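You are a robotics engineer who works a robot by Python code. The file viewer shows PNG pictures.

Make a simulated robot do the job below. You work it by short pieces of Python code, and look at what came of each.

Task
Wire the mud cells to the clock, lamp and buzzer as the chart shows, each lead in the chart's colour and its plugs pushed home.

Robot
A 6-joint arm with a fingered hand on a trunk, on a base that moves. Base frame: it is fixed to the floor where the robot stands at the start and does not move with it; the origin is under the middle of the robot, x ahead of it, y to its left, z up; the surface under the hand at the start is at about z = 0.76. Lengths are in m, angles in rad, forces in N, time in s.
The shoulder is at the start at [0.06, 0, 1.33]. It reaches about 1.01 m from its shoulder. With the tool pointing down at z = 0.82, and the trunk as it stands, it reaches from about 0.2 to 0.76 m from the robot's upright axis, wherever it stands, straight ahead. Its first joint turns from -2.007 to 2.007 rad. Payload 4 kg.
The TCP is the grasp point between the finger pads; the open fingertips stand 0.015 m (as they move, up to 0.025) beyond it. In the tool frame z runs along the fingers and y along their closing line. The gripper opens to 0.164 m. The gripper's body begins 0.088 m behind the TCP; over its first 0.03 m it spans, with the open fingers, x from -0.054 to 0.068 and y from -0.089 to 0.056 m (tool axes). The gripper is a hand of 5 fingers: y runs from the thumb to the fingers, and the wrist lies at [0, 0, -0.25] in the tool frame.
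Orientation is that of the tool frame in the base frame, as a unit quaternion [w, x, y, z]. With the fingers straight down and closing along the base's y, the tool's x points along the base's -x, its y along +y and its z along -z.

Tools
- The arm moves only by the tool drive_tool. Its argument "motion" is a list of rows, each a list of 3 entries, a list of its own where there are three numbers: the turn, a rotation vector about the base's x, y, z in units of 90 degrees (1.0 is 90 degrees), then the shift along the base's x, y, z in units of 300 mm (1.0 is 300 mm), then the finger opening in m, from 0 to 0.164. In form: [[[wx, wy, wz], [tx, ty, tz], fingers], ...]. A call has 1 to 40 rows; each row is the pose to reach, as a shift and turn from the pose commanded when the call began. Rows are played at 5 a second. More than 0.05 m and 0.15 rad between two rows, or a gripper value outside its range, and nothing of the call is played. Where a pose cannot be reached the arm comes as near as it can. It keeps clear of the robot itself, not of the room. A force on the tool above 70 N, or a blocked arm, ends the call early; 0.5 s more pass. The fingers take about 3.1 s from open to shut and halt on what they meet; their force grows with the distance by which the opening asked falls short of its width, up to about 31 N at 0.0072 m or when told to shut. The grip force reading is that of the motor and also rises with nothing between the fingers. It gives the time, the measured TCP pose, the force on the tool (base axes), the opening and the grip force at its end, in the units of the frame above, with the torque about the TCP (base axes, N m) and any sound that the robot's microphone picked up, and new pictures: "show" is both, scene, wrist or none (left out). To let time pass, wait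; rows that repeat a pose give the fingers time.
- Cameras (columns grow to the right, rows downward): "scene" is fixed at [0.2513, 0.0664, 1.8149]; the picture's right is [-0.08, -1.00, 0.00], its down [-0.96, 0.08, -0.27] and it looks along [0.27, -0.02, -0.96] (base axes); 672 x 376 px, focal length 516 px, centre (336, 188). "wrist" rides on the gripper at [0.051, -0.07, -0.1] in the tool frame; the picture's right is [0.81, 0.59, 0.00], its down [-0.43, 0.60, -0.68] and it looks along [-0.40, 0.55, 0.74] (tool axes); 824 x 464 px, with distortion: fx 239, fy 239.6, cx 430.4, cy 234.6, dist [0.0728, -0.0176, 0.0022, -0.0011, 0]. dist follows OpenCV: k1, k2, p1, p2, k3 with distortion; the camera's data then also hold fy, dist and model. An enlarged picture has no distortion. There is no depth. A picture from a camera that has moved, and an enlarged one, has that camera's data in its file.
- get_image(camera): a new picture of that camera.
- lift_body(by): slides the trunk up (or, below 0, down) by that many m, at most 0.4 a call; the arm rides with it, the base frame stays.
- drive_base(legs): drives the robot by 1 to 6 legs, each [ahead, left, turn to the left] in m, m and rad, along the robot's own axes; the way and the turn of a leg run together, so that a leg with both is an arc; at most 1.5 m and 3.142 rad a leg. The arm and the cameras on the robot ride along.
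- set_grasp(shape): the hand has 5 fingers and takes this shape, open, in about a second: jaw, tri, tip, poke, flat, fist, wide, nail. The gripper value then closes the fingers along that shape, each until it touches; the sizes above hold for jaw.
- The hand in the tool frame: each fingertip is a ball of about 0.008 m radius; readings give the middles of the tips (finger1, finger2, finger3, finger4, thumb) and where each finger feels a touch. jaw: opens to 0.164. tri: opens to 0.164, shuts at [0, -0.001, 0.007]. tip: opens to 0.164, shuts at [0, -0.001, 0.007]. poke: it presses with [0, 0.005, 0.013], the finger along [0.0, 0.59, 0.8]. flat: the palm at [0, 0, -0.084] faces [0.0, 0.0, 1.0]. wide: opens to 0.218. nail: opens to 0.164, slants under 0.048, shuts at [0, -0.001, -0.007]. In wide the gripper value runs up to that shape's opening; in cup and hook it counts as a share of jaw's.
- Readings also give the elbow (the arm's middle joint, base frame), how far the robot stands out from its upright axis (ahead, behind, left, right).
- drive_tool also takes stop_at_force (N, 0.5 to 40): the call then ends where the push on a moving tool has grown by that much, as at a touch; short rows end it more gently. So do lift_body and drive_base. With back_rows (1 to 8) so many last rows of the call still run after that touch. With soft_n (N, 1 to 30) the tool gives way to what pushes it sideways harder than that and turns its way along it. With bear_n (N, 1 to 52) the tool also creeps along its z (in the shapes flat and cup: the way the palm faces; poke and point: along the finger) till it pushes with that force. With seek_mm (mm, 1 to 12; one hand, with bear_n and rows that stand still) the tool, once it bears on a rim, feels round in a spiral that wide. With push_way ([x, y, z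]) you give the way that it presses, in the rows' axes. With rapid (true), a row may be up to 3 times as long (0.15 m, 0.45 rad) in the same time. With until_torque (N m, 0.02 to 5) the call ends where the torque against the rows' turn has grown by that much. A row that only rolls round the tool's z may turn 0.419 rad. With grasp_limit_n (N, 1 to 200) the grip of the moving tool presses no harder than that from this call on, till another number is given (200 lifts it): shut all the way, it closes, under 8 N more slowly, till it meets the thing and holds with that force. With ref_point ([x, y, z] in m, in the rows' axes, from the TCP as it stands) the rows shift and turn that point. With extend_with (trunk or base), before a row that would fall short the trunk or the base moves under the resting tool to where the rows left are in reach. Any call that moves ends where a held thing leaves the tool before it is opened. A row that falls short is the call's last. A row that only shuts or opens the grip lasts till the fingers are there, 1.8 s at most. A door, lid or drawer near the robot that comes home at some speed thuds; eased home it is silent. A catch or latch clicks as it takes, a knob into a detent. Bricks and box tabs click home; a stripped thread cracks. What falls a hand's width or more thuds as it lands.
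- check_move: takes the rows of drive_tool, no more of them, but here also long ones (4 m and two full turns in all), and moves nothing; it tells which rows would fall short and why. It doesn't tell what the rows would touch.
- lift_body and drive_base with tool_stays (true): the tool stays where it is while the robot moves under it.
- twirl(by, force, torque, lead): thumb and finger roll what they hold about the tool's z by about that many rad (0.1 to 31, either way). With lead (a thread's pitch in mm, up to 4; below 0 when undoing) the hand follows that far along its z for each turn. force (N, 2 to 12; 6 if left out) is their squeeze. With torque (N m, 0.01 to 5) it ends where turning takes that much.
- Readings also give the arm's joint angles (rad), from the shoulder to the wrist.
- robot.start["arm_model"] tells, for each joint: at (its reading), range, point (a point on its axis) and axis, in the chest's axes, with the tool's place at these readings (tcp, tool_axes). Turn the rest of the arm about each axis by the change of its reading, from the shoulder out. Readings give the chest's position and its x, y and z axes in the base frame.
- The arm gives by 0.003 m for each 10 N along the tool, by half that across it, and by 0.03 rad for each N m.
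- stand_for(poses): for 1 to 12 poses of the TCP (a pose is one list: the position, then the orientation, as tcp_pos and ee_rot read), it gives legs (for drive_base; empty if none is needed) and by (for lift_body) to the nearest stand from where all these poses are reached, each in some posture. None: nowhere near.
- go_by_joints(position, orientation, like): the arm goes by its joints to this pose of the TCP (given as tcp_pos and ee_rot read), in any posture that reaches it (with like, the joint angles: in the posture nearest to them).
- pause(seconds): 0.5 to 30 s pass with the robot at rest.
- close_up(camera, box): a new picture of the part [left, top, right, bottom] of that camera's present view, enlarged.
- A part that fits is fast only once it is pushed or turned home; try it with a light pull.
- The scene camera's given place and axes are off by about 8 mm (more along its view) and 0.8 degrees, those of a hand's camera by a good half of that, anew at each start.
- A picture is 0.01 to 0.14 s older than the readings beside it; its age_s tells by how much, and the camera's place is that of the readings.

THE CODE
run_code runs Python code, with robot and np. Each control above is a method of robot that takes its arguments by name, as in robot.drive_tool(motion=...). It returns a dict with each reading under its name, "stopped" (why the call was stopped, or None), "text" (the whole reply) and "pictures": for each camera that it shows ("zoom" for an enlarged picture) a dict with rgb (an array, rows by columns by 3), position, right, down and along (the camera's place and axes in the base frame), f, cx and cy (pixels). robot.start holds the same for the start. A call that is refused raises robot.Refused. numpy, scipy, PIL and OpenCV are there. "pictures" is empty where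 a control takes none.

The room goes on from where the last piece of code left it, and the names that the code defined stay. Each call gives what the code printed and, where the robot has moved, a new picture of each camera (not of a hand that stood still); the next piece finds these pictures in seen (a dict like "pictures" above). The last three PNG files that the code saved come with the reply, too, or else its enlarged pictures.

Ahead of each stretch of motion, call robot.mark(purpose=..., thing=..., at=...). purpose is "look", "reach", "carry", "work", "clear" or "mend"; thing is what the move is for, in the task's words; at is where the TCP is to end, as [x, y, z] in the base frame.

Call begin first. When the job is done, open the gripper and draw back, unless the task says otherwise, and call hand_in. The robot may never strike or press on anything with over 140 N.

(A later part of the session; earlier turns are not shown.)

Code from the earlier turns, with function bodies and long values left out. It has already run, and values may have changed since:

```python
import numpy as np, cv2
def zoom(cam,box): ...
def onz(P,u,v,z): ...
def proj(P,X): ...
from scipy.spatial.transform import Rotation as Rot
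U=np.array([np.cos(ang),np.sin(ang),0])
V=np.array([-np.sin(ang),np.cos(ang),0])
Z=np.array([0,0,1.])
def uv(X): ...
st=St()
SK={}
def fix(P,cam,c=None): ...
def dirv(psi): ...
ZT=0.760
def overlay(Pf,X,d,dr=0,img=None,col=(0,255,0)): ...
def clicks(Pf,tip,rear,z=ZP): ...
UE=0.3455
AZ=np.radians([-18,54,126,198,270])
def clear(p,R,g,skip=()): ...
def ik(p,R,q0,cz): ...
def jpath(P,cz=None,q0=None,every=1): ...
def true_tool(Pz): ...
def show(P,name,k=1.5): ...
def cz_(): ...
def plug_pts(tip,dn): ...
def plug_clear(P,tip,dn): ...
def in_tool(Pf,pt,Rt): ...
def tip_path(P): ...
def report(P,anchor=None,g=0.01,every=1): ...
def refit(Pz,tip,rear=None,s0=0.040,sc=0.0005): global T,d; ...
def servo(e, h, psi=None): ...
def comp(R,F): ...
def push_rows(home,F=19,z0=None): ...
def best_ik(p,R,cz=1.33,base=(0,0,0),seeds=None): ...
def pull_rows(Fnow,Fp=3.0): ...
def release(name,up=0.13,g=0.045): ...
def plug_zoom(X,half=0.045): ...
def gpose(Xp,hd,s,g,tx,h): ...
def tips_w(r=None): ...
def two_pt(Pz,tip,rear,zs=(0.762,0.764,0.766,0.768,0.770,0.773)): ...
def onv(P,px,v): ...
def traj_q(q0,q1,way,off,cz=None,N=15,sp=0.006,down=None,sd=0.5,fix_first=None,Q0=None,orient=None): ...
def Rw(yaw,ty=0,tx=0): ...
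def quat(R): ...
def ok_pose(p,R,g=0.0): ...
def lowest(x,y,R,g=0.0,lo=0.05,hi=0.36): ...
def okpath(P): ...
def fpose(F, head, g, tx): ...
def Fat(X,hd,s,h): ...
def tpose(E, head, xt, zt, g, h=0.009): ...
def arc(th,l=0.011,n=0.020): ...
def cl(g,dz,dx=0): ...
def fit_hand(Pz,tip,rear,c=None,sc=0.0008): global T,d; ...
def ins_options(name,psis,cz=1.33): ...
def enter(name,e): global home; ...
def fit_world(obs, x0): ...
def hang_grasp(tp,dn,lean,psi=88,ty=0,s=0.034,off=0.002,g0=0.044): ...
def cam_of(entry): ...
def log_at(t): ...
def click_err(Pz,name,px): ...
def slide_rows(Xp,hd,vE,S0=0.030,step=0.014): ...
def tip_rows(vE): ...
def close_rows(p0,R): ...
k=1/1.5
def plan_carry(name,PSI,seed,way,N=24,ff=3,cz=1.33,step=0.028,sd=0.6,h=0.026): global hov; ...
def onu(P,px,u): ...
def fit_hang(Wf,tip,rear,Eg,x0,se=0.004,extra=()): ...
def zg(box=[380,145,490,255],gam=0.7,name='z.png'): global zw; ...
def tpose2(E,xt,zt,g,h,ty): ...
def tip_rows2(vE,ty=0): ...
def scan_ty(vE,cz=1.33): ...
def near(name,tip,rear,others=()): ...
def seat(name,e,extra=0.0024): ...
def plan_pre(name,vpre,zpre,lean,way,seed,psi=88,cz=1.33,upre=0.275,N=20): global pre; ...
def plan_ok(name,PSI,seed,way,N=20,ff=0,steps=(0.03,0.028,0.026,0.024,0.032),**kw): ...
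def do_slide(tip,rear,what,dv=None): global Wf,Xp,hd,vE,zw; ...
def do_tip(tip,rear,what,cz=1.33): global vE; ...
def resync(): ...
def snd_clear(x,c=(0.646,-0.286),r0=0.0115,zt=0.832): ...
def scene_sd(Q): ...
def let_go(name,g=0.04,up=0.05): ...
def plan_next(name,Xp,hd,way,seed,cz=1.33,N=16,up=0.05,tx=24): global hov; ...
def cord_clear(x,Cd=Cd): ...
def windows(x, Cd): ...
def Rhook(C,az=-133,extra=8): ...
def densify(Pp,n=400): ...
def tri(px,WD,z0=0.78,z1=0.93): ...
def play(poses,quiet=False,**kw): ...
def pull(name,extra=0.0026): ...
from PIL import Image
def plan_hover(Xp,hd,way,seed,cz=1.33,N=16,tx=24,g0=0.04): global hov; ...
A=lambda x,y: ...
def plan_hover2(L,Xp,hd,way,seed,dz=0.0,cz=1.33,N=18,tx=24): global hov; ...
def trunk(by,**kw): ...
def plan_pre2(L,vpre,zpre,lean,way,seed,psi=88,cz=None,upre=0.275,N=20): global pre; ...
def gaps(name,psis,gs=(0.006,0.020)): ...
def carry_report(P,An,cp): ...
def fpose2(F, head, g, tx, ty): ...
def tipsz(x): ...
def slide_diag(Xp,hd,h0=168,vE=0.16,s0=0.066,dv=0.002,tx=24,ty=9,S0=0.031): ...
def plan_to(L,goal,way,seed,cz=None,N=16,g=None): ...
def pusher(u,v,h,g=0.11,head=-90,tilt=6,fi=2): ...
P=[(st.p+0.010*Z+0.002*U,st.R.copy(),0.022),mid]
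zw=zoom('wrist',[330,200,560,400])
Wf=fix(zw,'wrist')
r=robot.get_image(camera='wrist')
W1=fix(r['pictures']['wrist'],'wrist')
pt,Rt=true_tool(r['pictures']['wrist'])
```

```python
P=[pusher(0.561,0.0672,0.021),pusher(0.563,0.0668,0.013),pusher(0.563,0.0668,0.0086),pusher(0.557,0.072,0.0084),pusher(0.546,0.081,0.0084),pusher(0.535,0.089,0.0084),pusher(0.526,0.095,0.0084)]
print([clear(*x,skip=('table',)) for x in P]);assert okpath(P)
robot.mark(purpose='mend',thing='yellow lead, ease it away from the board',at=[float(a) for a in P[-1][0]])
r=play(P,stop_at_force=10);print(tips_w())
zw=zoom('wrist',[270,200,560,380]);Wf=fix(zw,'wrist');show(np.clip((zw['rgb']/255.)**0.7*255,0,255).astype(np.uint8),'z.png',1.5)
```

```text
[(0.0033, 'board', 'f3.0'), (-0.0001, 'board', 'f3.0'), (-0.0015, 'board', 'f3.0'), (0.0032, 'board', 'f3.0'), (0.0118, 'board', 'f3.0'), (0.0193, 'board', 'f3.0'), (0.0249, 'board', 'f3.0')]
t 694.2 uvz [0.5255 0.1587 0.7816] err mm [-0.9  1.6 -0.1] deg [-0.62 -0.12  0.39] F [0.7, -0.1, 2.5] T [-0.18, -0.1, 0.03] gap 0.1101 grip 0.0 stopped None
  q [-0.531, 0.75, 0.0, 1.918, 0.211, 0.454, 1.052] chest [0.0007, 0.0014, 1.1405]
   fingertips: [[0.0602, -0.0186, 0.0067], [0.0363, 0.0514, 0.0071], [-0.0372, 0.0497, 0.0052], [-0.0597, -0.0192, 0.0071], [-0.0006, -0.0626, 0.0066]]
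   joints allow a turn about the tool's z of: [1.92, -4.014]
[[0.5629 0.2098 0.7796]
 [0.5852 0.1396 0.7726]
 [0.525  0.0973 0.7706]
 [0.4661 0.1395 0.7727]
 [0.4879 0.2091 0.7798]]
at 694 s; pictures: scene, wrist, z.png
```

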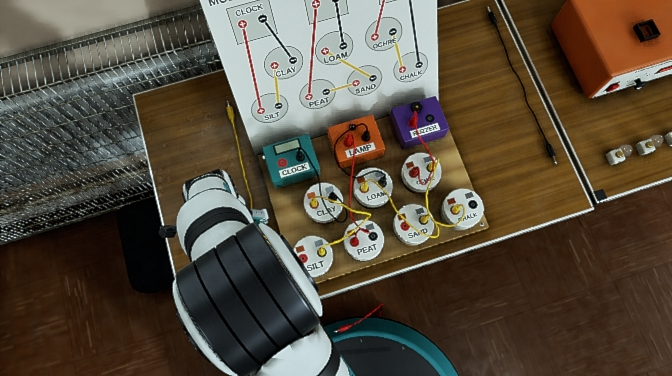

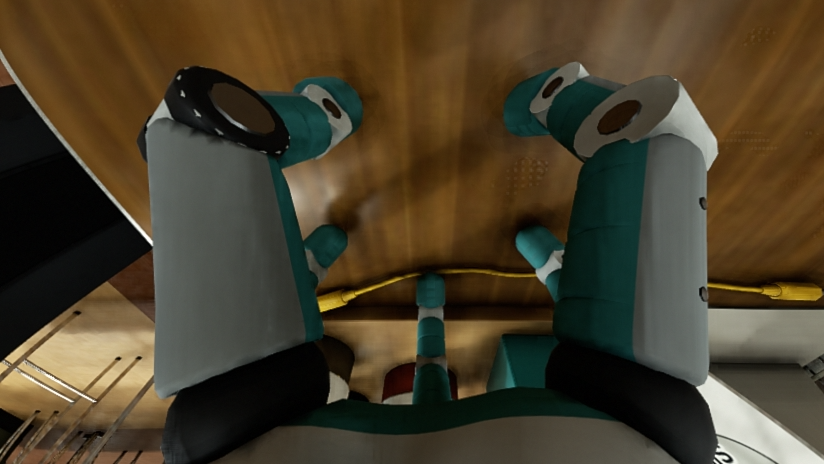

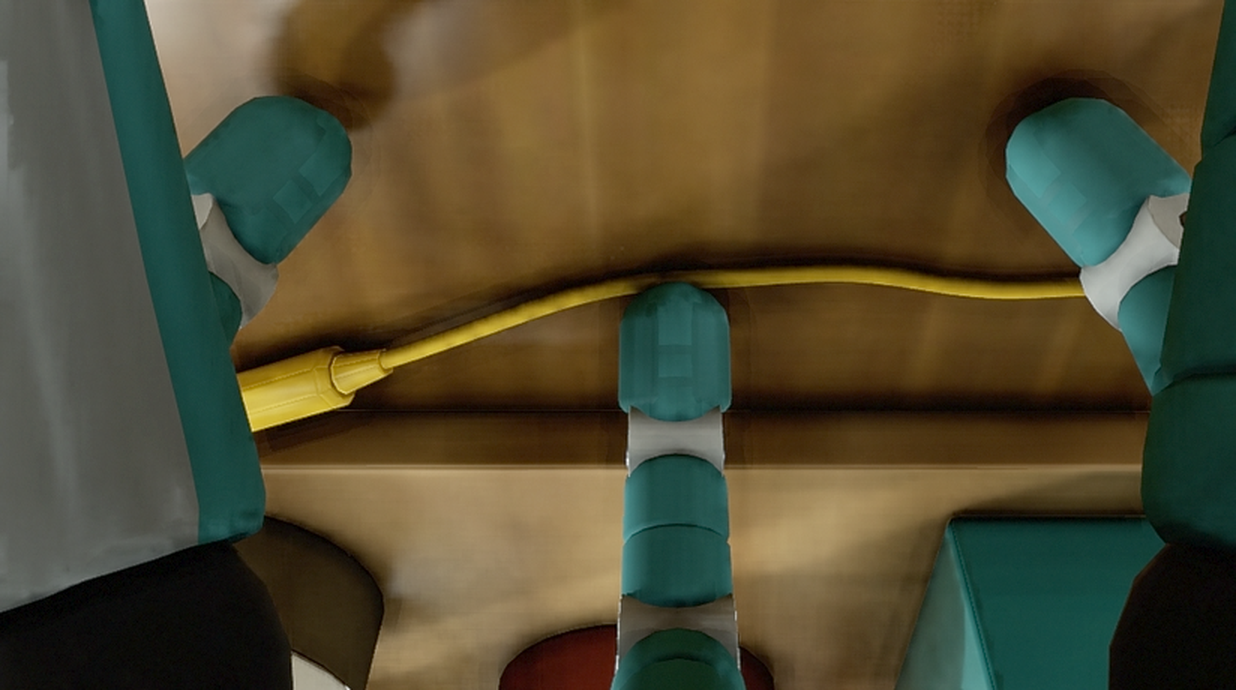

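```python
a=onz(Wf,386*k,360*k,0.766);b=onz(Wf,247*k,401*k,0.766);hh=np.degrees(np.arctan2(*uv(b-a)[[1,0]]))%360
print('rear',uv(a).round(4),'heading',hh,'tip',uv(a+0.055*dirv(hh)).round(4))
for px in [(450,340),(530,312),(610,290),(740,279),(850,274),(980,291),(1080,289)]: print('cord',uv(onz(Wf,px[0]*k,px[1]*k,0.762)).round(4))
print(st.last['text'][-900:])
```

```text
rear [0.4672 0.0839 0.766 ] heading 202.796891564817 tip [0.4165 0.0626 0.766 ]
cord [0.4792 0.0852 0.762 ]
cord [0.496  0.0934 0.762 ]
cord [0.5118 0.0996 0.762 ]
cord [0.5365 0.1027 0.762 ]
cord [0.5571 0.1041 0.762 ]
cord [0.5825 0.0997 0.762 ]
cord [0.6015 0.1003 0.762 ]
clock: 694.2
tcp_pos: [0.4766, 0.2724, 0.7816]
ee_rot: [-0.046, 0.908, 0.417, 0.009]
force: [0.7, -0.1, 2.5]
torque: [-0.18, -0.1, 0.03]
finger_gap: 0.1101
finger_force: 0.0
shape: jaw
fingertips: [[0.0602, -0.0186, 0.0067], [0.0363, 0.0514, 0.0071], [-0.0372, 0.0497, 0.0052], [-0.0597, -0.0192, 0.0071], [-0.0006, -0.0626, 0.0066]]
joint angles: [-0.531, 0.75, 0.0, 1.918, 0.211, 0.454, 1.052]
elbow: [0.2925, 0.1362, 1.3746]
joints allow a turn about the tool's z of: [1.92, -4.014]
trunk travel left (down, up): [-0.668, 0.322]
robot x, y, heading: [0.0017, 0.0022, 0.003]
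stands out: [0.566, 0.308, 0.375, 0.308]
chest position: [0.0007, 0.0014, 1.1405]
chest axes: [[1.0, 0.0, -0.0013], [0.0, 1.0, -0.0018], [0.0013, 0.0018, 1.0]]
at 694 s; pictures: none, as the robot has not moved
```

```python
W=[(0.524,0.092,0.0125),(0.505,0.079,0.0125),(0.486,0.0705,0.011),(0.468,0.0675,0.0098),(0.454,0.071,0.0096),(0.445,0.080,0.0096),(0.441,0.092,0.0096),(0.440,0.104,0.0096)]
P=[pusher(*w) for w in W]
print([clear(*x,skip=('table',)) for x in P]);jpath(P,every=0);assert okpath(P)
robot.mark(purpose='mend',thing='yellow lead, ease its plug away from the board',at=[float(a) for a in P[-1][0]])
r=play(P,stop_at_force=10);print(tips_w())
zw=zoom('wrist',[310,190,560,345]);Wf=fix(zw,'wrist');show(np.clip((zw['rgb']/255.)**0.7*255,0,255).astype(np.uint8),'z.png',1.5)
```

```text
[(0.0235, 'board', 'f3.0'), (0.0113, 'board', 'f3.0'), (0.0027, 'board', 'f3.0'), (-0.0005, 'board', 'f3.0'), (0.0028, 'board', 'f3.0'), (0.0112, 'board', 'f3.0'), (0.0225, 'SILT', 'f3.2'), (0.0337, 'SILT', 'f3.2')]
max dq 0.07 max e 0.0002 min margin 0.39
t 699.4 uvz [0.4383 0.1686 0.782 ] err mm [-2.2  2.2 -0.9] deg [-0.2   0.07  0.39] F [-0.5, 0.8, 0.6] T [0.02, -0.01, 0.04] gap 0.1102 grip 0.0 stopped None
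  q [-0.614, 0.639, 0.0, 2.173, 0.319, 0.307, 1.023] chest [0.0017, 0.0034, 1.1423]
   fingertips: [[0.0602, -0.0186, 0.0067], [0.0363, 0.0514, 0.0071], [-0.0368, 0.0508, 0.0056], [-0.0597, -0.0192, 0.0071], [-0.0006, -0.0626, 0.0066]]
   joints allow a turn about the tool's z of: [1.92, -4.014]
[[0.4757 0.2197 0.7804]
 [0.498  0.1495 0.7728]
 [0.4388 0.1067 0.7701]
 [0.3788 0.1494 0.7731]
 [0.4007 0.219  0.7806]]
at 699 s; pictures: scene, wrist, z.png
```

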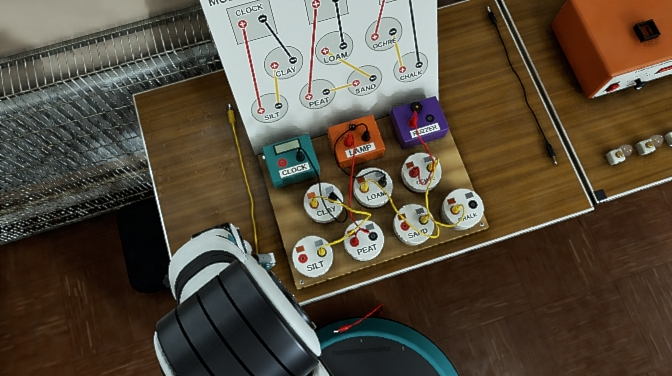

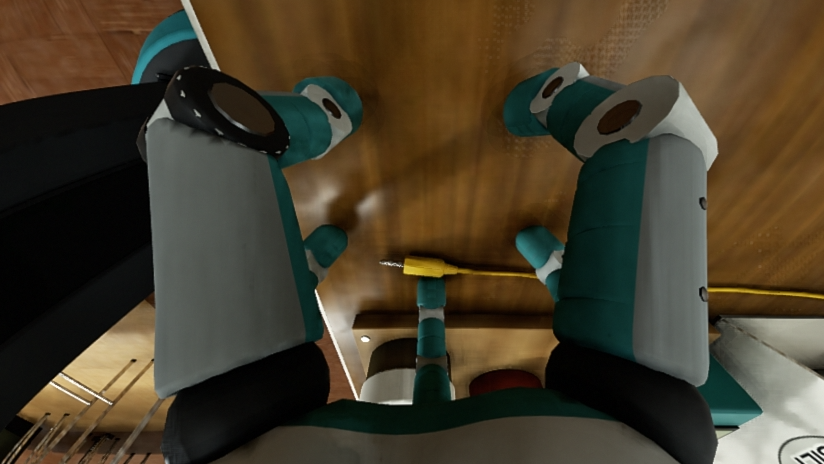

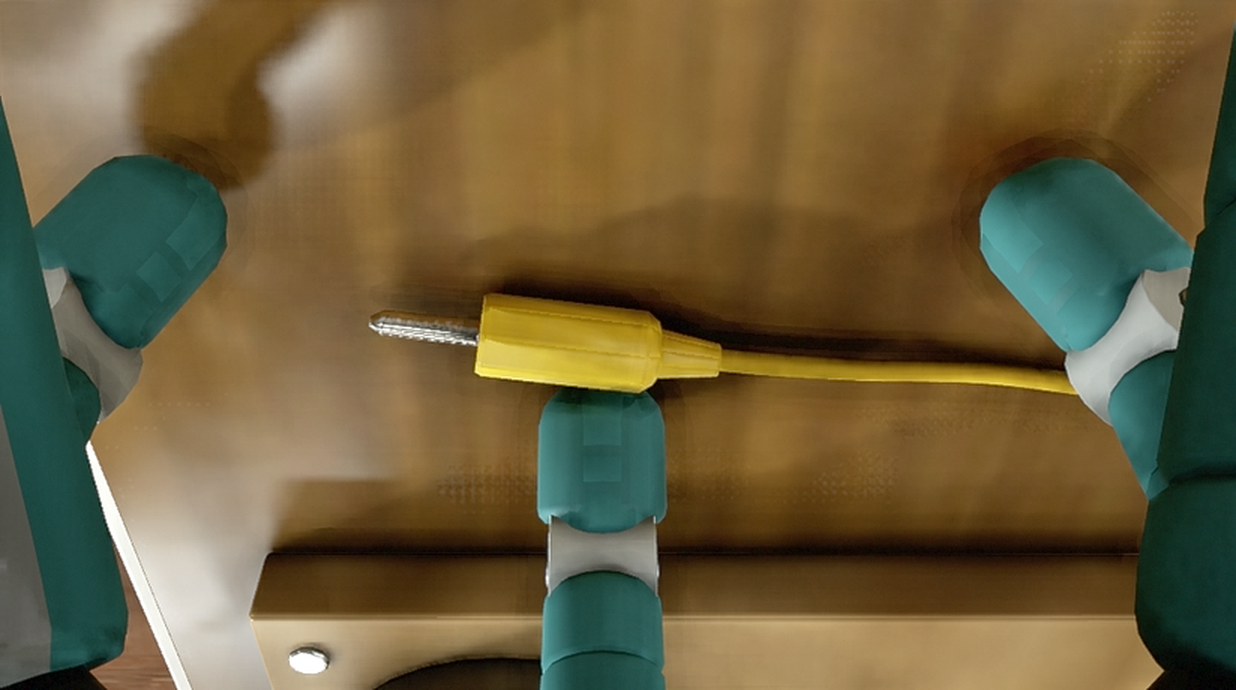

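```python
Xw,hw=clicks(Wf,(370*k,322*k),(720*k,360*k),z=ZT+0.006);hw%=360
pt,Rt=true_tool(zw);dlt=st.p-pt;print('cmd - pic',(uv(dlt)*1e3).round(1))
Xp=Xw+0.5*np.r_[dlt[:2],0];hd=hw;vE=uv(Xp)[1]+np.sin(np.radians(hd))*(uv(Xp)[0]-UE+0.02)*0.5;print('vE',vE)
S=slide_rows(Xp,hd,vE,S0=0.031,step=0.016);print([(round(clear(*x,skip=('table',))[0]*1e3,1)) for x in S])
PP=S+tip_rows2(vE,0);PP+=close_rows(PP[-1][0],PP[-1][1]);print([(round(clear(*x,skip=('table',))[0]*1e3,1)) for x in PP[len(S):]])
q=ik(PP[0][0],PP[0][1],np.array([-0.4,0.9,0,1.6,0.2,0.9,0.3]),cz_())[0];jpath(PP,q0=q,every=4)
goal=fpose(Fat(Xp,hd,0.060,0.03),hd,0.032,24)
s0=(st.p+0.014*Z-0.002*V,st.R.copy(),0.108);P=[(st.p+0.005*Z-0.002*V,st.R.copy(),0.11),s0];n=10
for t in np.linspace(0,1,n+1)[1:]:
    P.append((s0[0]*(1-t)+goal[0]*t+0.008*np.sin(np.pi*t)*Z,Rot.from_rotvec(t*Rot.from_matrix(goal[1]@s0[1].T).as_rotvec()).as_matrix()@s0[1],max(0.032,0.108-0.1*t*1.2)))
print([clear(*x) for x in P]);print([clear(x[0],x[1],min(0.11,x[2]+0.035))[0] for x in P]);print(plug_clear(P,Xp,dirv(hd)));print(okpath(P))
```

```text
tip [0.4031 0.1265 0.766 ] heading 171.8 len 0.0553
cmd - pic [ 1.4 -3.6  1.6]
vE 0.13025077771603286
[19.1, 15.4, 15.2, 18.1, 16.1, 14.2, 15.1, 18.7, 24.2, 31.0, 38.2, 40.8]
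[39.1, 39.1, 39.4, 40.1, 40.9, 42.0, 43.1, 44.7, 46.1, 47.0, 52.1]
0 [-0.46  0.79  1.85  0.19  0.9   0.23] dq 0.00 e 0.0001 margin 0.52 elbow [0.33 0.05 1.36] wrist [0.55 0.1  1.03]
4 [-0.46  0.84  1.83  0.2   0.89  0.22] dq 0.02 e 0.0001 margin 0.52 elbow [0.34 0.05 1.35] wrist [0.55 0.1  1.01]
8 [-0.51  0.77  2.    0.23  0.79  0.2 ] dq 0.04 e 0.0000 margin 0.56 elbow [0.32 0.06 1.37] wrist [0.5  0.11 1.01]
12 [-0.59  0.67  2.17  0.2   0.61  0.18] dq 0.13 e 0.0000 margin 0.39 elbow [0.29 0.08 1.39] wrist [0.44 0.13 1.02]
16 [-0.64  0.6   2.33  0.16  0.34  0.26] dq 0.09 e 0.0000 margin 0.24 elbow [0.27 0.08 1.41] wrist [0.38 0.13 1.03]
20 [-0.69  0.57  2.43  0.02  0.15  0.45] dq 0.01 e 0.0000 margin 0.14 elbow [0.26 0.09 1.42] wrist [0.34 0.13 1.03]
22 [-0.7   0.55  2.44  0.02  0.16  0.45] dq 0.01 e 0.0000 margin 0.13 elbow [0.25 0.09 1.42] wrist [0.34 0.13 1.03]
max dq 0.13 max e 0.0001 min margin 0.13
[(0.0054, 'table', 'f3.0'), (0.0145, 'table', 'f3.0'), (0.0175, 'table', 'f3.0'), (0.0204, 'table', 'f3.0'), (0.0229, 'table', 'f3.0'), (0.0249, 'table', 'f3.0'), (0.0262, 'table', 'f2.0'), (0.027, 'table', 'f2.0'), (0.0264, 'table', 'f2.0'), (0.0248, 'table', 'f2.0'), (0.0228, 'table', 'f2.0'), (0.0205, 'table', 'f2.0')]
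[0.0054, 0.0144, 0.0167, 0.0187, 0.0202, 0.0219, 0.0228, 0.023, 0.0219, 0.0198, 0.0174, 0.013]
[0.0041, 0.0088, 0.0099, 0.0118, 0.0139, 0.0156, 0.0168, 0.0174, 0.0176, 0.0178, 0.017, 0.0166]
True
at 699 s; pictures: scene, wrist
```

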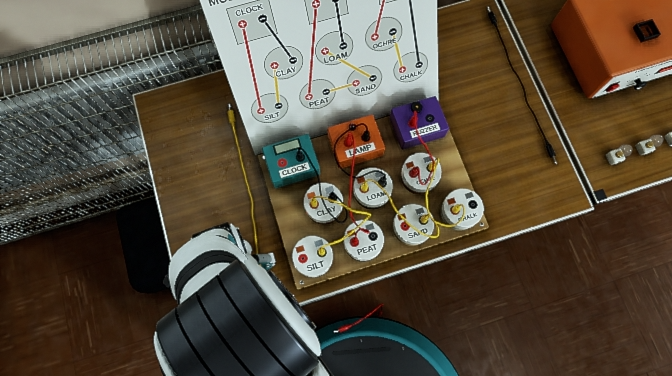

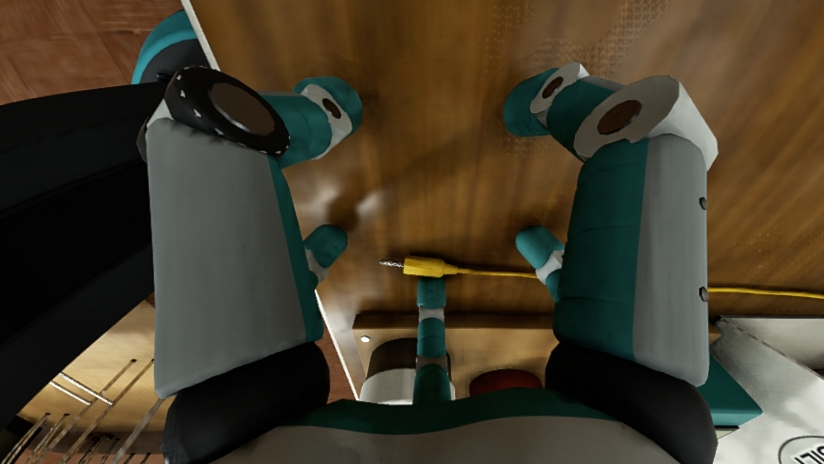

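```python
st.p=st.p+(-0.0014)*U+0.0018*V-0.0006*Z
Xp=Xw.copy()
goal=fpose(Fat(Xp,hd,0.060,0.03),hd,0.032,24)
s0=(st.p+0.014*Z-0.002*V,st.R.copy(),0.10);P=[(st.p+0.005*Z-0.002*V,st.R.copy(),0.11),s0];n=10
for t in np.linspace(0,1,n+1)[1:]:
    P.append((s0[0]*(1-t)+goal[0]*t+0.008*np.sin(np.pi*t)*Z,Rot.from_rotvec(t*Rot.from_matrix(goal[1]@s0[1].T).as_rotvec()).as_matrix()@s0[1],max(0.032,0.09-0.1*t*1.2)))
print(min(plug_clear(P[1:],Xp,dirv(hd))));assert okpath(P)
robot.mark(purpose='reach',thing='yellow lead plug',at=[float(a) for a in P[-1][0]])
r=play(P)
zw=zoom('wrist',[340,110,520,270]);Wf=fix(zw,'wrist');show(overlay(Wf,Xp,dirv(hd)),'o.png',1.5)
```

```text
0.0062
t 702.3 uvz [0.4475 0.1207 0.8049] err mm [-0.2  0.6  1.1] deg [ 0.02 -0.16  0.  ] F [0.9, -0.8, 0.3] T [0.02, 0.0, -0.01] gap 0.0313 grip 0.1 stopped None
  q [-0.463, 0.764, 0.0, 1.874, 0.192, 0.899, 0.23] chest [0.0022, 0.0032, 1.1423]
   fingertips: [[0.0221, -0.0068, 0.0069], [0.0141, 0.0193, 0.0057], [-0.0136, 0.0196, 0.0062], [-0.0224, -0.0069, 0.0064], [0.0, -0.0233, 0.0071]]
   joints allow a turn about the tool's z of: [2.793, -3.142]
at 702 s; pictures: scene, wrist, o.png
```

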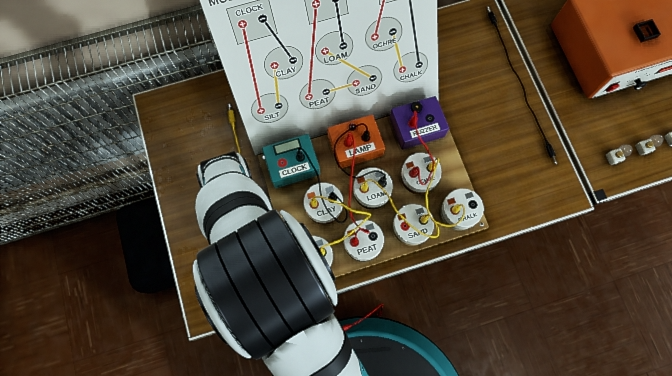

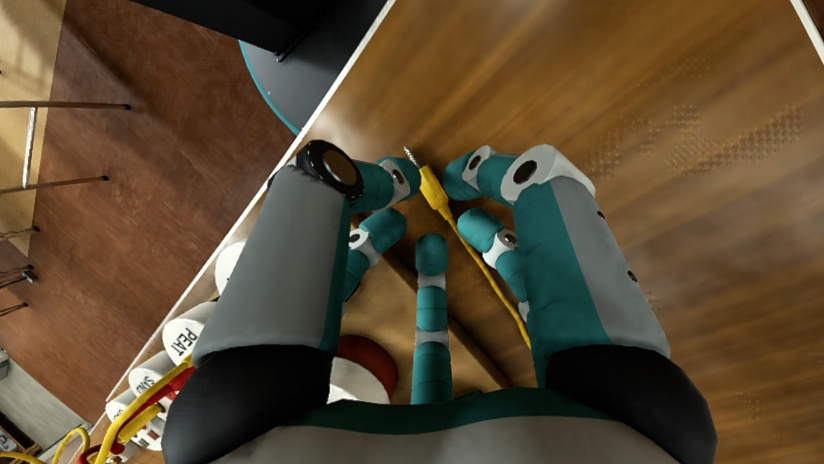

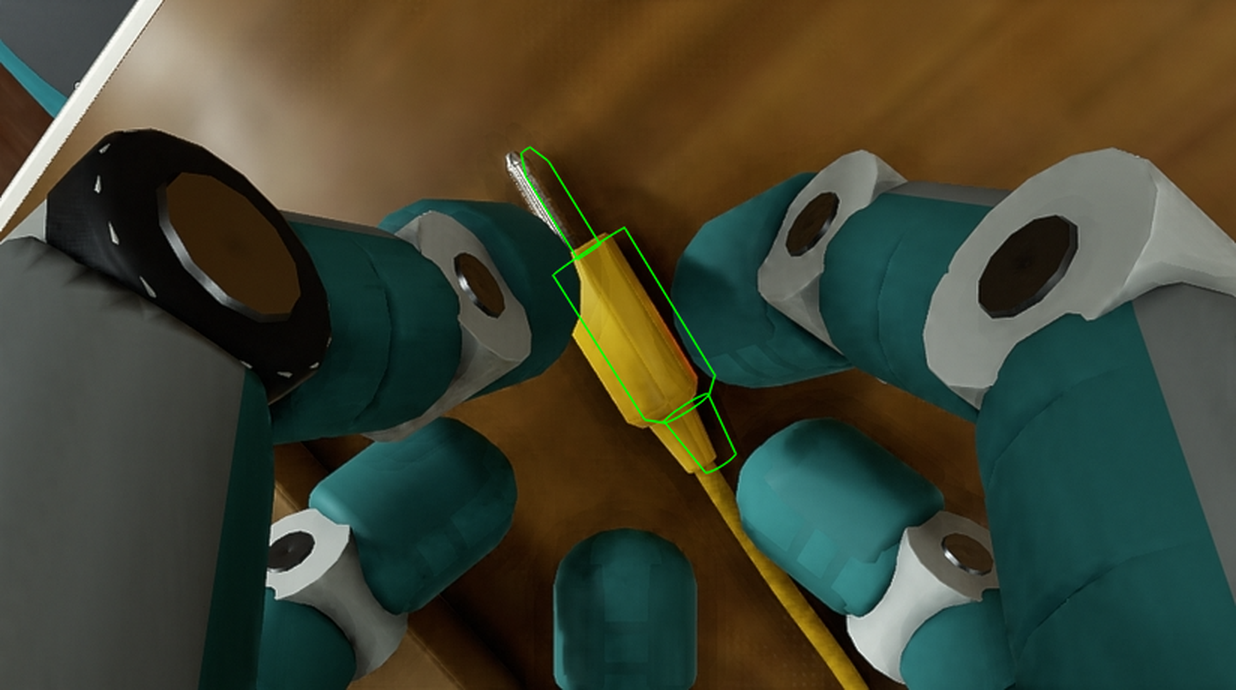

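```python
do_slide((511,153),(703,466),'yellow lead',dv=0.002)
```

```text
tip [0.4018 0.1245 0.766 ] heading 171.2 len 0.0551
cmd - pic [1.3 0.3 0.7]
max dq 0.05 max e 0.0001 min margin 0.47
(0.0005, 'table', 'f2.0')
t 707.8 uvz [0.3567 0.1274 0.7807] err mm [ 0.5  0.8 -0.5] deg [-0.11 -0.2  -0.03] F [0.7, -0.1, 1.9] T [0.03, -0.05, -0.01] gap 0.02 grip 0.1 stopped None
  q [-0.559, 0.723, 0.0, 2.105, 0.206, 0.738, 0.152] chest [0.0019, 0.0032, 1.1423]
   fingertips: [[0.0173, -0.0059, 0.0073], [0.0104, 0.0151, 0.0076], [-0.0107, 0.014, 0.0076], [-0.0173, -0.0058, 0.0066], [-0.0008, -0.0184, 0.0059]]
   touch: [-, [0.0062, 0.0156, 0.0147], [-0.005, 0.0146, 0.0138], -, -]
   joints allow a turn about the tool's z of: [2.793, -3.142]
[[0.3483 0.1447 0.7765]
 [0.3672 0.1378 0.7674]
 [0.3662 0.1167 0.768 ]
 [0.3487 0.1101 0.7772]
 [0.3375 0.1266 0.7831]]
at 708 s; pictures: scene, wrist, o.png
```

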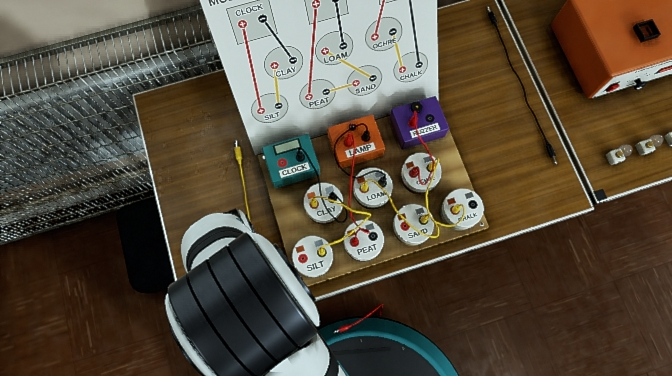

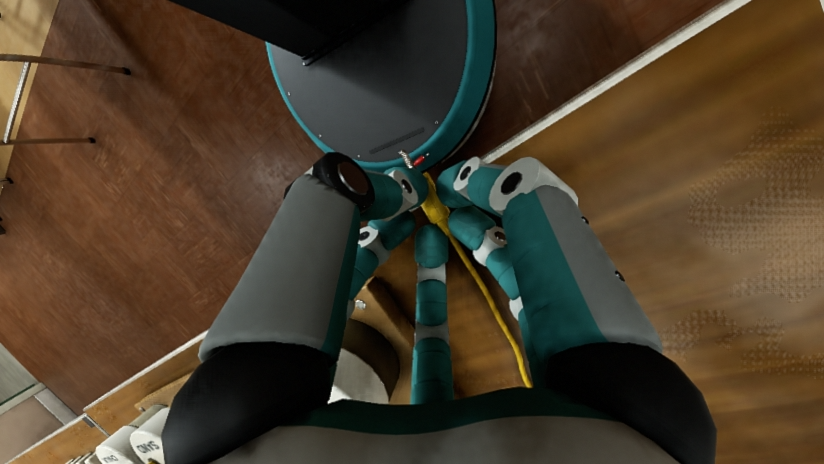

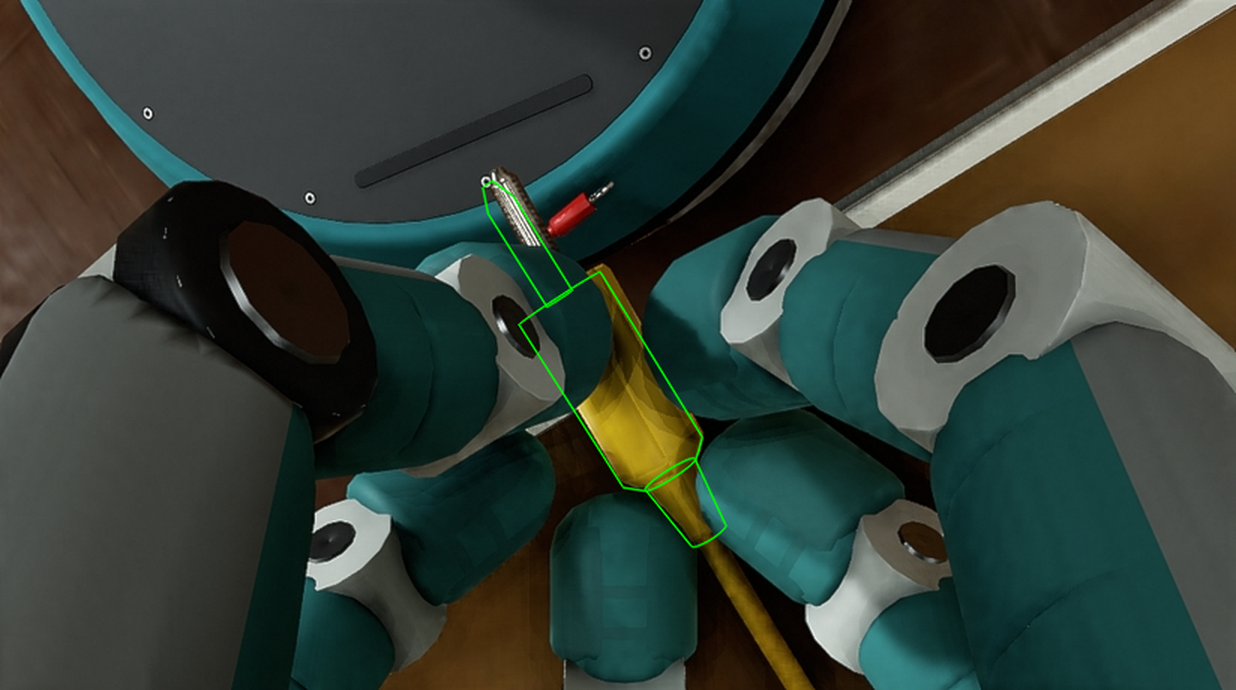

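```python
do_tip((497,169),(703,533),'yellow lead',cz=cz_())
```

```text
tip [0.3146 0.1289 0.766 ] heading 177.2 len 0.0553
cmd - pic [0.3 0.3 0.1]
[(np.float64(0.15), np.float64(-0.0)), (np.float64(0.154), np.float64(-0.4)), (np.float64(0.154), np.float64(0.4)), (np.float64(0.158), np.float64(-0.8))]
ty -0.0
t 709.6 uvz [0.3464 0.1295 0.7765] err mm [-1.1  1.3  0.7] deg [-0.15  0.09 -0.13] F [-1.0, -0.5, 0.7] T [0.0, 0.02, -0.01] gap 0.0293 grip 0.0 stopped None
  q [-0.679, 0.56, 0.0, 2.426, 0.007, 0.159, 0.447] chest [0.0012, 0.0031, 1.1423]
   fingertips: [[0.0212, -0.0068, 0.0065], [0.0126, 0.0179, 0.0064], [-0.0134, 0.0182, 0.0063], [-0.0208, -0.0067, 0.0066], [0.0001, -0.0228, 0.006]]
   touch: [-, -, -, -, [-0.0001, -0.0187, 0.0116]]
   joints allow a turn about the tool's z of: [2.618, -3.491]
[[0.3396 0.1507 0.77  ]
 [0.3643 0.142  0.77  ]
 [0.3646 0.116  0.7701]
 [0.3396 0.1087 0.77  ]
 [0.3236 0.1296 0.7706]]
at 710 s; pictures: scene, wrist, z.png
```

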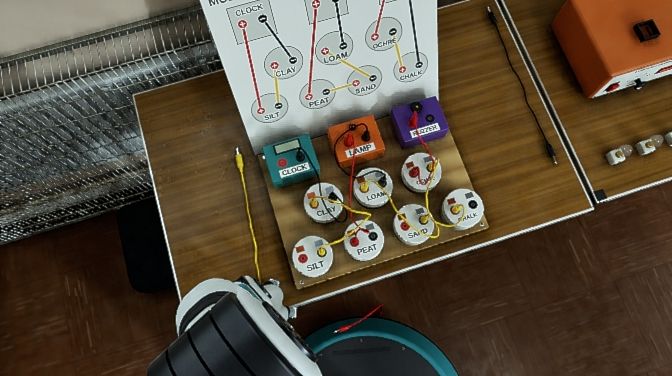

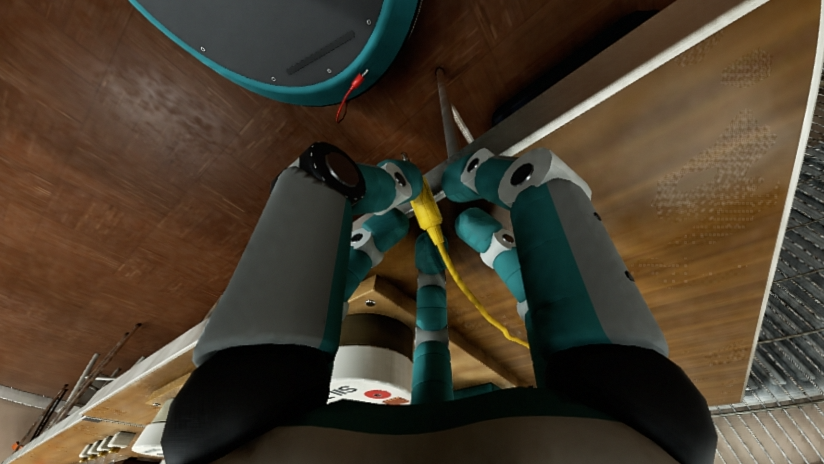

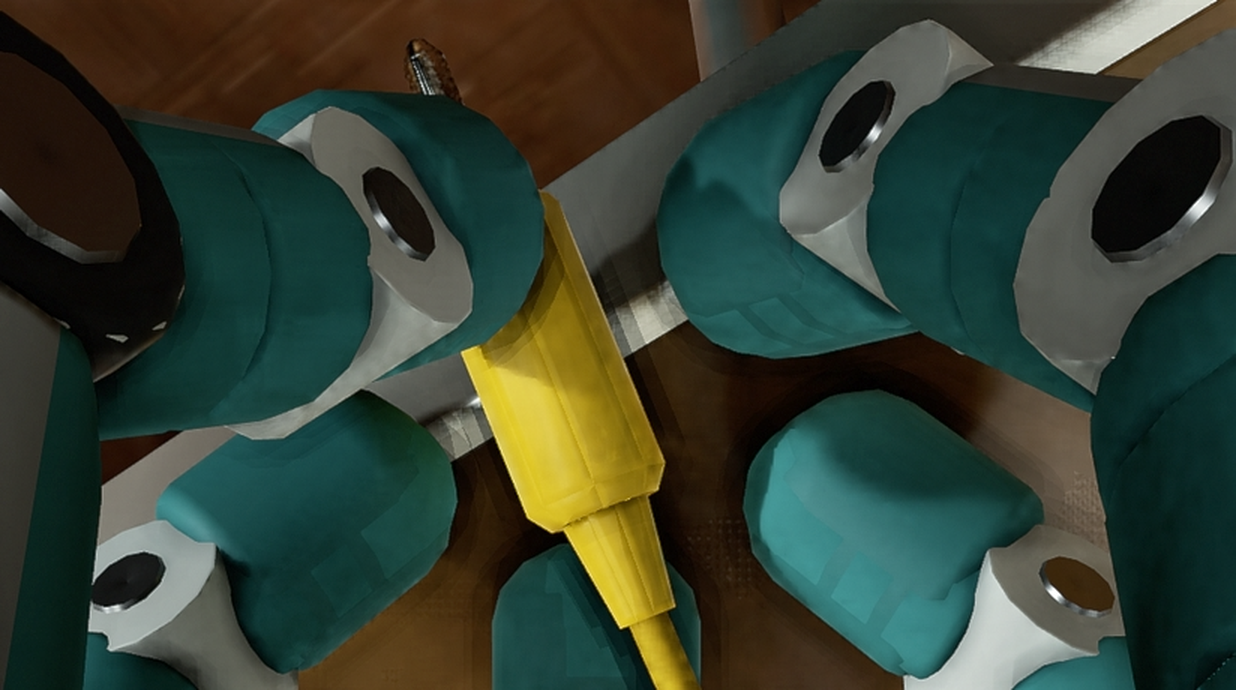

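```python
r=play(close_rows(st.p.copy(),st.R.copy()),grasp_limit_n=15);zg(gam=0.8)
zs=zoom('scene',[320,160,470,270]);Sf=fix(zs,'scene');show(zs['rgb'],'s.png',1.5)
```

```text
t 711.1 uvz [0.3412 0.1272 0.779 ] err mm [ 0.1 -0.7  0.2] deg [-0.15  0.09 -0.2 ] F [0.0, -0.8, -0.1] T [0.0, -0.03, 0.02] gap 0.0232 grip 10.2 stopped None
  q [-0.684, 0.545, 0.0, 2.445, 0.01, 0.155, 0.45] chest [0.0014, 0.0031, 1.1423]
   fingertips: [[0.0124, -0.0045, 0.003], [0.0084, 0.0103, 0.0035], [-0.0075, 0.0105, 0.003], [-0.011, -0.0037, 0.0026], [-0.0007, -0.0131, 0.0041]]
   touch: [[0.0062, -0.0006, 0.0049], [0.0047, 0.006, 0.0041], [-0.0043, 0.006, 0.0036], [-0.0057, -0.0019, 0.0045], [-0.0013, -0.0095, 0.0078]]
   joints allow a turn about the tool's z of: [2.618, -3.491]
at 711 s; pictures: scene, wrist, z.png, s.png
```

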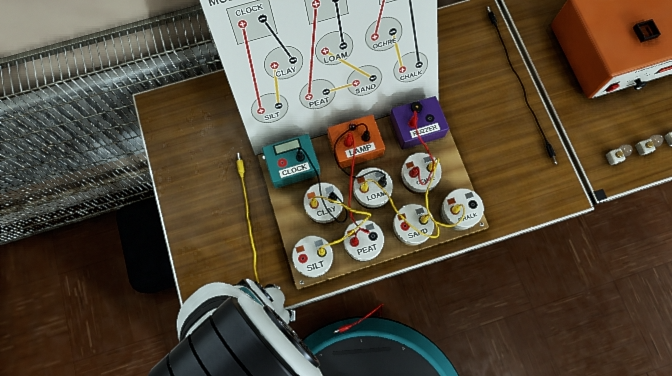

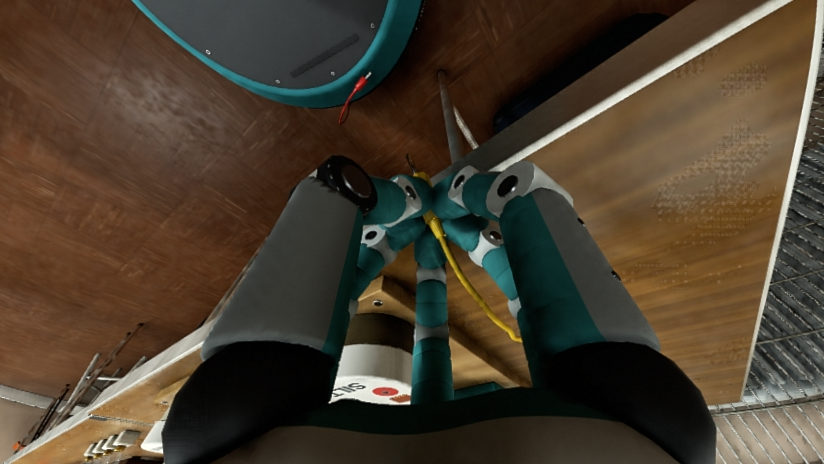

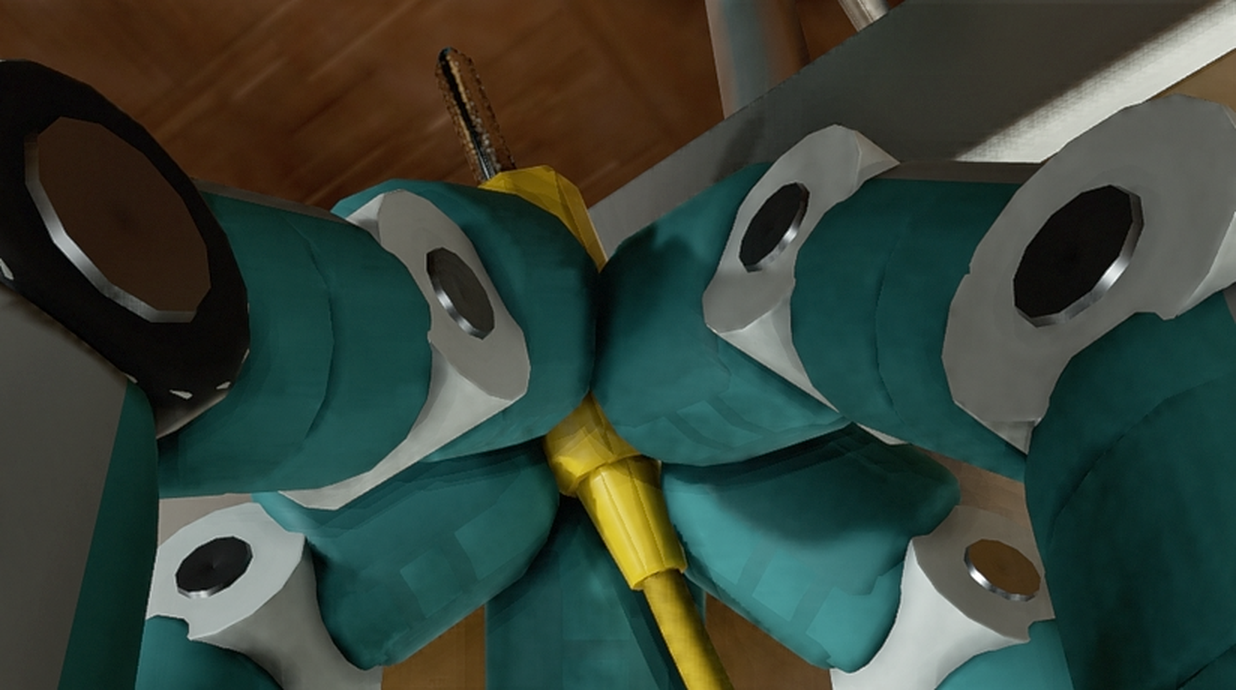

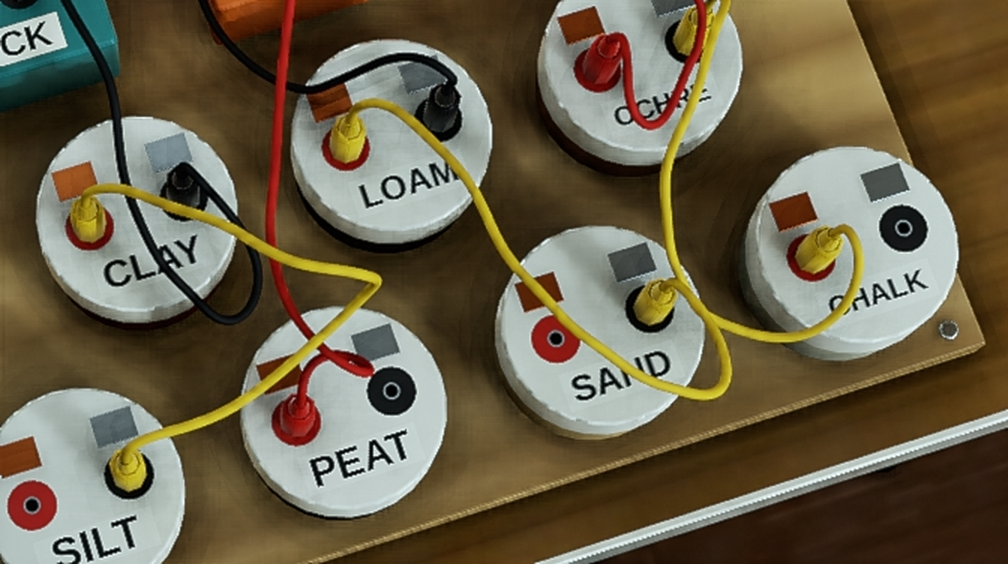

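```python
zg(gam=0.8)
fit_hand(zw,(447*k,49*k),(660*k,572*k))
print('SAND+');gaps('SAND+',(-96,-88,-80,-72,-64,-56,-10,0))
print('PEAT-');gaps('PEAT-',(-116,-108,-100,-92,-60,-52,-44,-36,-28))
```

```text
T [ 0.0013 -0.0255  0.0389] d [ 0.008 -0.609  0.793] tilt 37.5 sd [0.0003 0.0003 0.0006 0.0106 0.0244] cost 1.4
 s of fingers [0.0412, 0.0498, 0.0504, 0.0421, 0.0352] world dir [-0.61  0.01 -0.79]
SAND+
-96 [[(3.6, 'plugSAND-', 'f1.0'), (7.1, 'SAND', 'f5.0'), (11.2, 'plugOCHRE+', 'cam')], [(-0.2, 'plugSAND-', 'f1.0'), (2.9, 'SAND', 'f5.0'), (11.2, 'plugOCHRE+', 'cam')]]
-88 [[(6.9, 'plugSAND-', 'f1.0'), (7.1, 'SAND', 'f5.0'), (7.6, 'plugLOAM-', 'f5.2')], [(2.9, 'SAND', 'f5.0'), (3.5, 'plugSAND-', 'f1.0'), (5.5, 'plugLOAM-', 'f5.2')]]
-80 [[(6.0, 'plugLOAM-', 'f5.2'), (7.1, 'SAND', 'f5.0'), (9.9, 'plugSAND-', 'f1.0')], [(2.9, 'SAND', 'f5.0'), (3.7, 'plugLOAM-', 'f5.2'), (6.5, 'plugSAND-', 'f1.0')]]
-72 [[(7.1, 'SAND', 'f5.0'), (10.1, 'plugSAND-', 'f2.1'), (10.5, 'plugLOAM-', 'f5.2')], [(2.9, 'SAND', 'f5.0'), (7.2, 'plugSAND-', 'f2.0'), (8.7, 'plugLOAM-', 'f5.2')]]
-64 [[(7.1, 'SAND', 'f5.0'), (10.1, 'plugSAND-', 'f2.1')], [(2.9, 'SAND', 'f5.0'), (6.4, 'plugSAND-', 'f2.0')]]
-56 [[(7.1, 'SAND', 'f5.0'), (10.6, 'plugSAND-', 'f2.1')], [(2.9, 'SAND', 'f5.0'), (6.3, 'plugSAND-', 'f2.0')]]
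-10 [[(7.1, 'SAND', 'f5.0'), (10.3, 'plugCLAY-', 'cam')], [(2.9, 'SAND', 'f5.0'), (9.5, 'plugSAND-', 'f2.0'), (10.3, 'plugCLAY-', 'cam')]]
0 [[(7.1, 'SAND', 'f5.0'), (11.9, 'plugPEAT+', 'f5.2')], [(2.9, 'SAND', 'f5.0'), (9.6, 'plugPEAT+', 'f5.2'), (11.6, 'plugSAND-', 'f2.0'), (11.7, 'PEAT', 'f5.1')]]
PEAT-
-116 [[(7.1, 'PEAT', 'f5.0'), (7.1, 'plugOCHRE+', 'cam'), (8.9, 'plugPEAT+', 'f3.1')], [(2.9, 'PEAT', 'f5.0'), (5.1, 'plugPEAT+', 'f3.0'), (7.1, 'plugOCHRE+', 'cam')]]
-108 [[(7.1, 'PEAT', 'f5.0'), (8.7, 'plugPEAT+', 'f3.1'), (10.0, 'plugLOAM+', 'f5.2')], [(2.9, 'PEAT', 'f5.0'), (5.7, 'plugPEAT+', 'f3.0'), (8.2, 'plugLOAM+', 'f5.2')]]
-100 [[(5.9, 'plugLOAM+', 'f5.2'), (7.1, 'PEAT', 'f5.0'), (8.8, 'plugPEAT+', 'f4.0')], [(2.9, 'PEAT', 'f5.0'), (3.6, 'plugLOAM+', 'f5.2'), (5.3, 'plugPEAT+', 'f4.0')]]
-92 [[(5.7, 'plugPEAT+', 'f4.0'), (7.1, 'PEAT', 'f5.0'), (8.0, 'plugLOAM+', 'f5.2')], [(2.2, 'plugPEAT+', 'f4.0'), (2.9, 'PEAT', 'f5.0'), (5.9, 'plugLOAM+', 'f5.2')]]
-60 [[(-8.6, 'plugPEAT+', 'f4.1'), (7.1, 'PEAT', 'f5.0')], [(-11.2, 'plugPEAT+', 'f4.1'), (2.9, 'PEAT', 'f5.0')]]
-52 [[(-12.6, 'plugPEAT+', 'f4.1'), (7.1, 'PEAT', 'f5.0')], [(-10.2, 'plugPEAT+', 'f4.1'), (2.9, 'PEAT', 'f5.0')]]
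-44 [[(-8.8, 'plugPEAT+', 'f4.1'), (7.1, 'PEAT', 'f5.0')], [(-5.2, 'plugPEAT+', 'f4.1'), (2.9, 'PEAT', 'f5.0')]]
-36 [[(-3.5, 'plugPEAT+', 'f4.1'), (7.1, 'PEAT', 'f5.0'), (11.7, 'plugCLAY-', 'cam')], [(-0.7, 'plugPEAT+', 'f4.1'), (2.9, 'PEAT', 'f5.0'), (11.7, 'plugCLAY-', 'cam')]]
-28 [[(0.4, 'plugPEAT+', 'f5.1'), (3.3, 'plugCLAY+', 'cam'), (7.1, 'PEAT', 'f5.0')], [(0.6, 'plugPEAT+', 'f5.0'), (2.9, 'PEAT', 'f5.0'), (3.3, 'plugCLAY+', 'cam')]]
at 711 s; pictures: z.png
```

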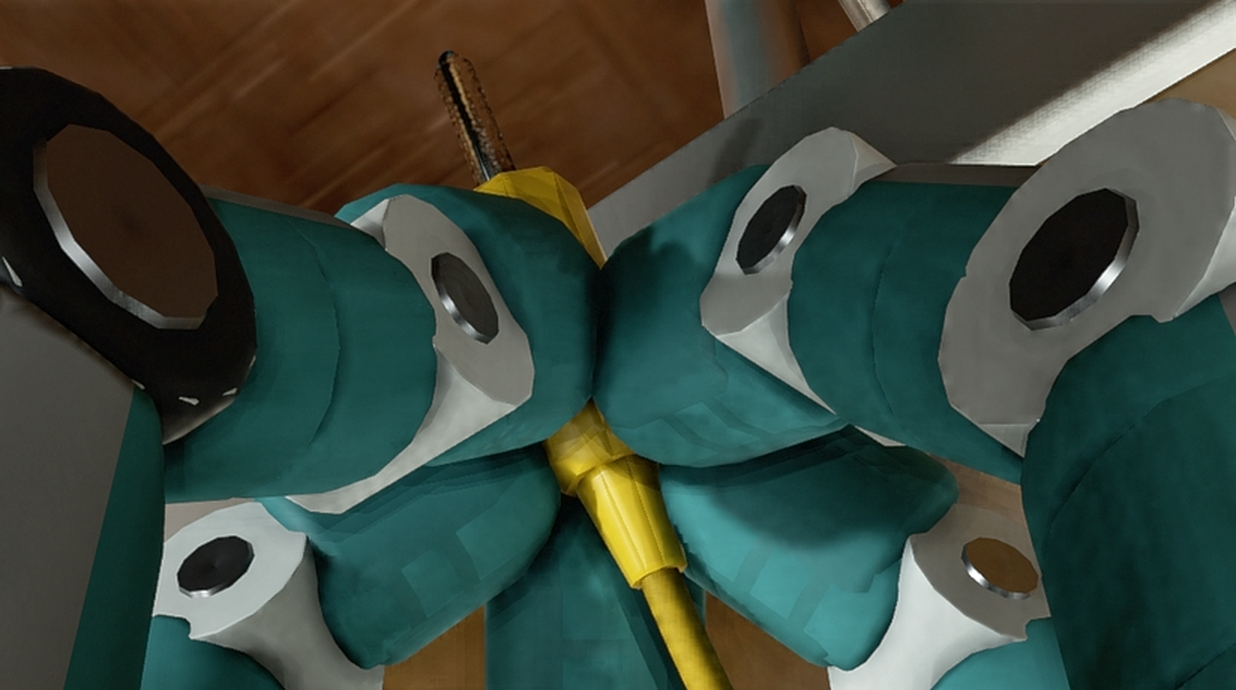

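```python
robot.mark(purpose='carry',thing='yellow lead plug to SAND +',at=[float(a) for a in SK['SAND+']+0.07*Z])
r=trunk(0.187);zg(gam=0.8)
```

```text
trunk dz 0.1835 None
t 714.2 uvz [0.3415 0.1273 0.9654] err mm [ 0.4 -0.5 -0.4] deg [-0.31  0.08 -0.2 ] F [-1.0, -0.1, 0.7] T [0.02, 0.02, -0.01] gap 0.0201 grip 15.0 stopped None
  q [-0.686, 0.534, 0.0, 2.449, 0.01, 0.164, 0.452] chest [-0.0002, 0.0029, 1.3258]
   fingertips: [[0.0095, -0.0039, 0.0031], [0.0067, 0.0097, 0.003], [-0.008, 0.0093, 0.0023], [-0.0097, -0.0041, 0.0031], [0.0001, -0.0123, 0.0024]]
   touch: [[0.0064, -0.0019, 0.0054], [0.0039, 0.0046, 0.0048], [-0.0039, 0.0055, 0.0039], [-0.0066, -0.0031, 0.0036], [-0.0006, -0.007, 0.0045]]
at 714 s; pictures: scene, wrist, z.png
```

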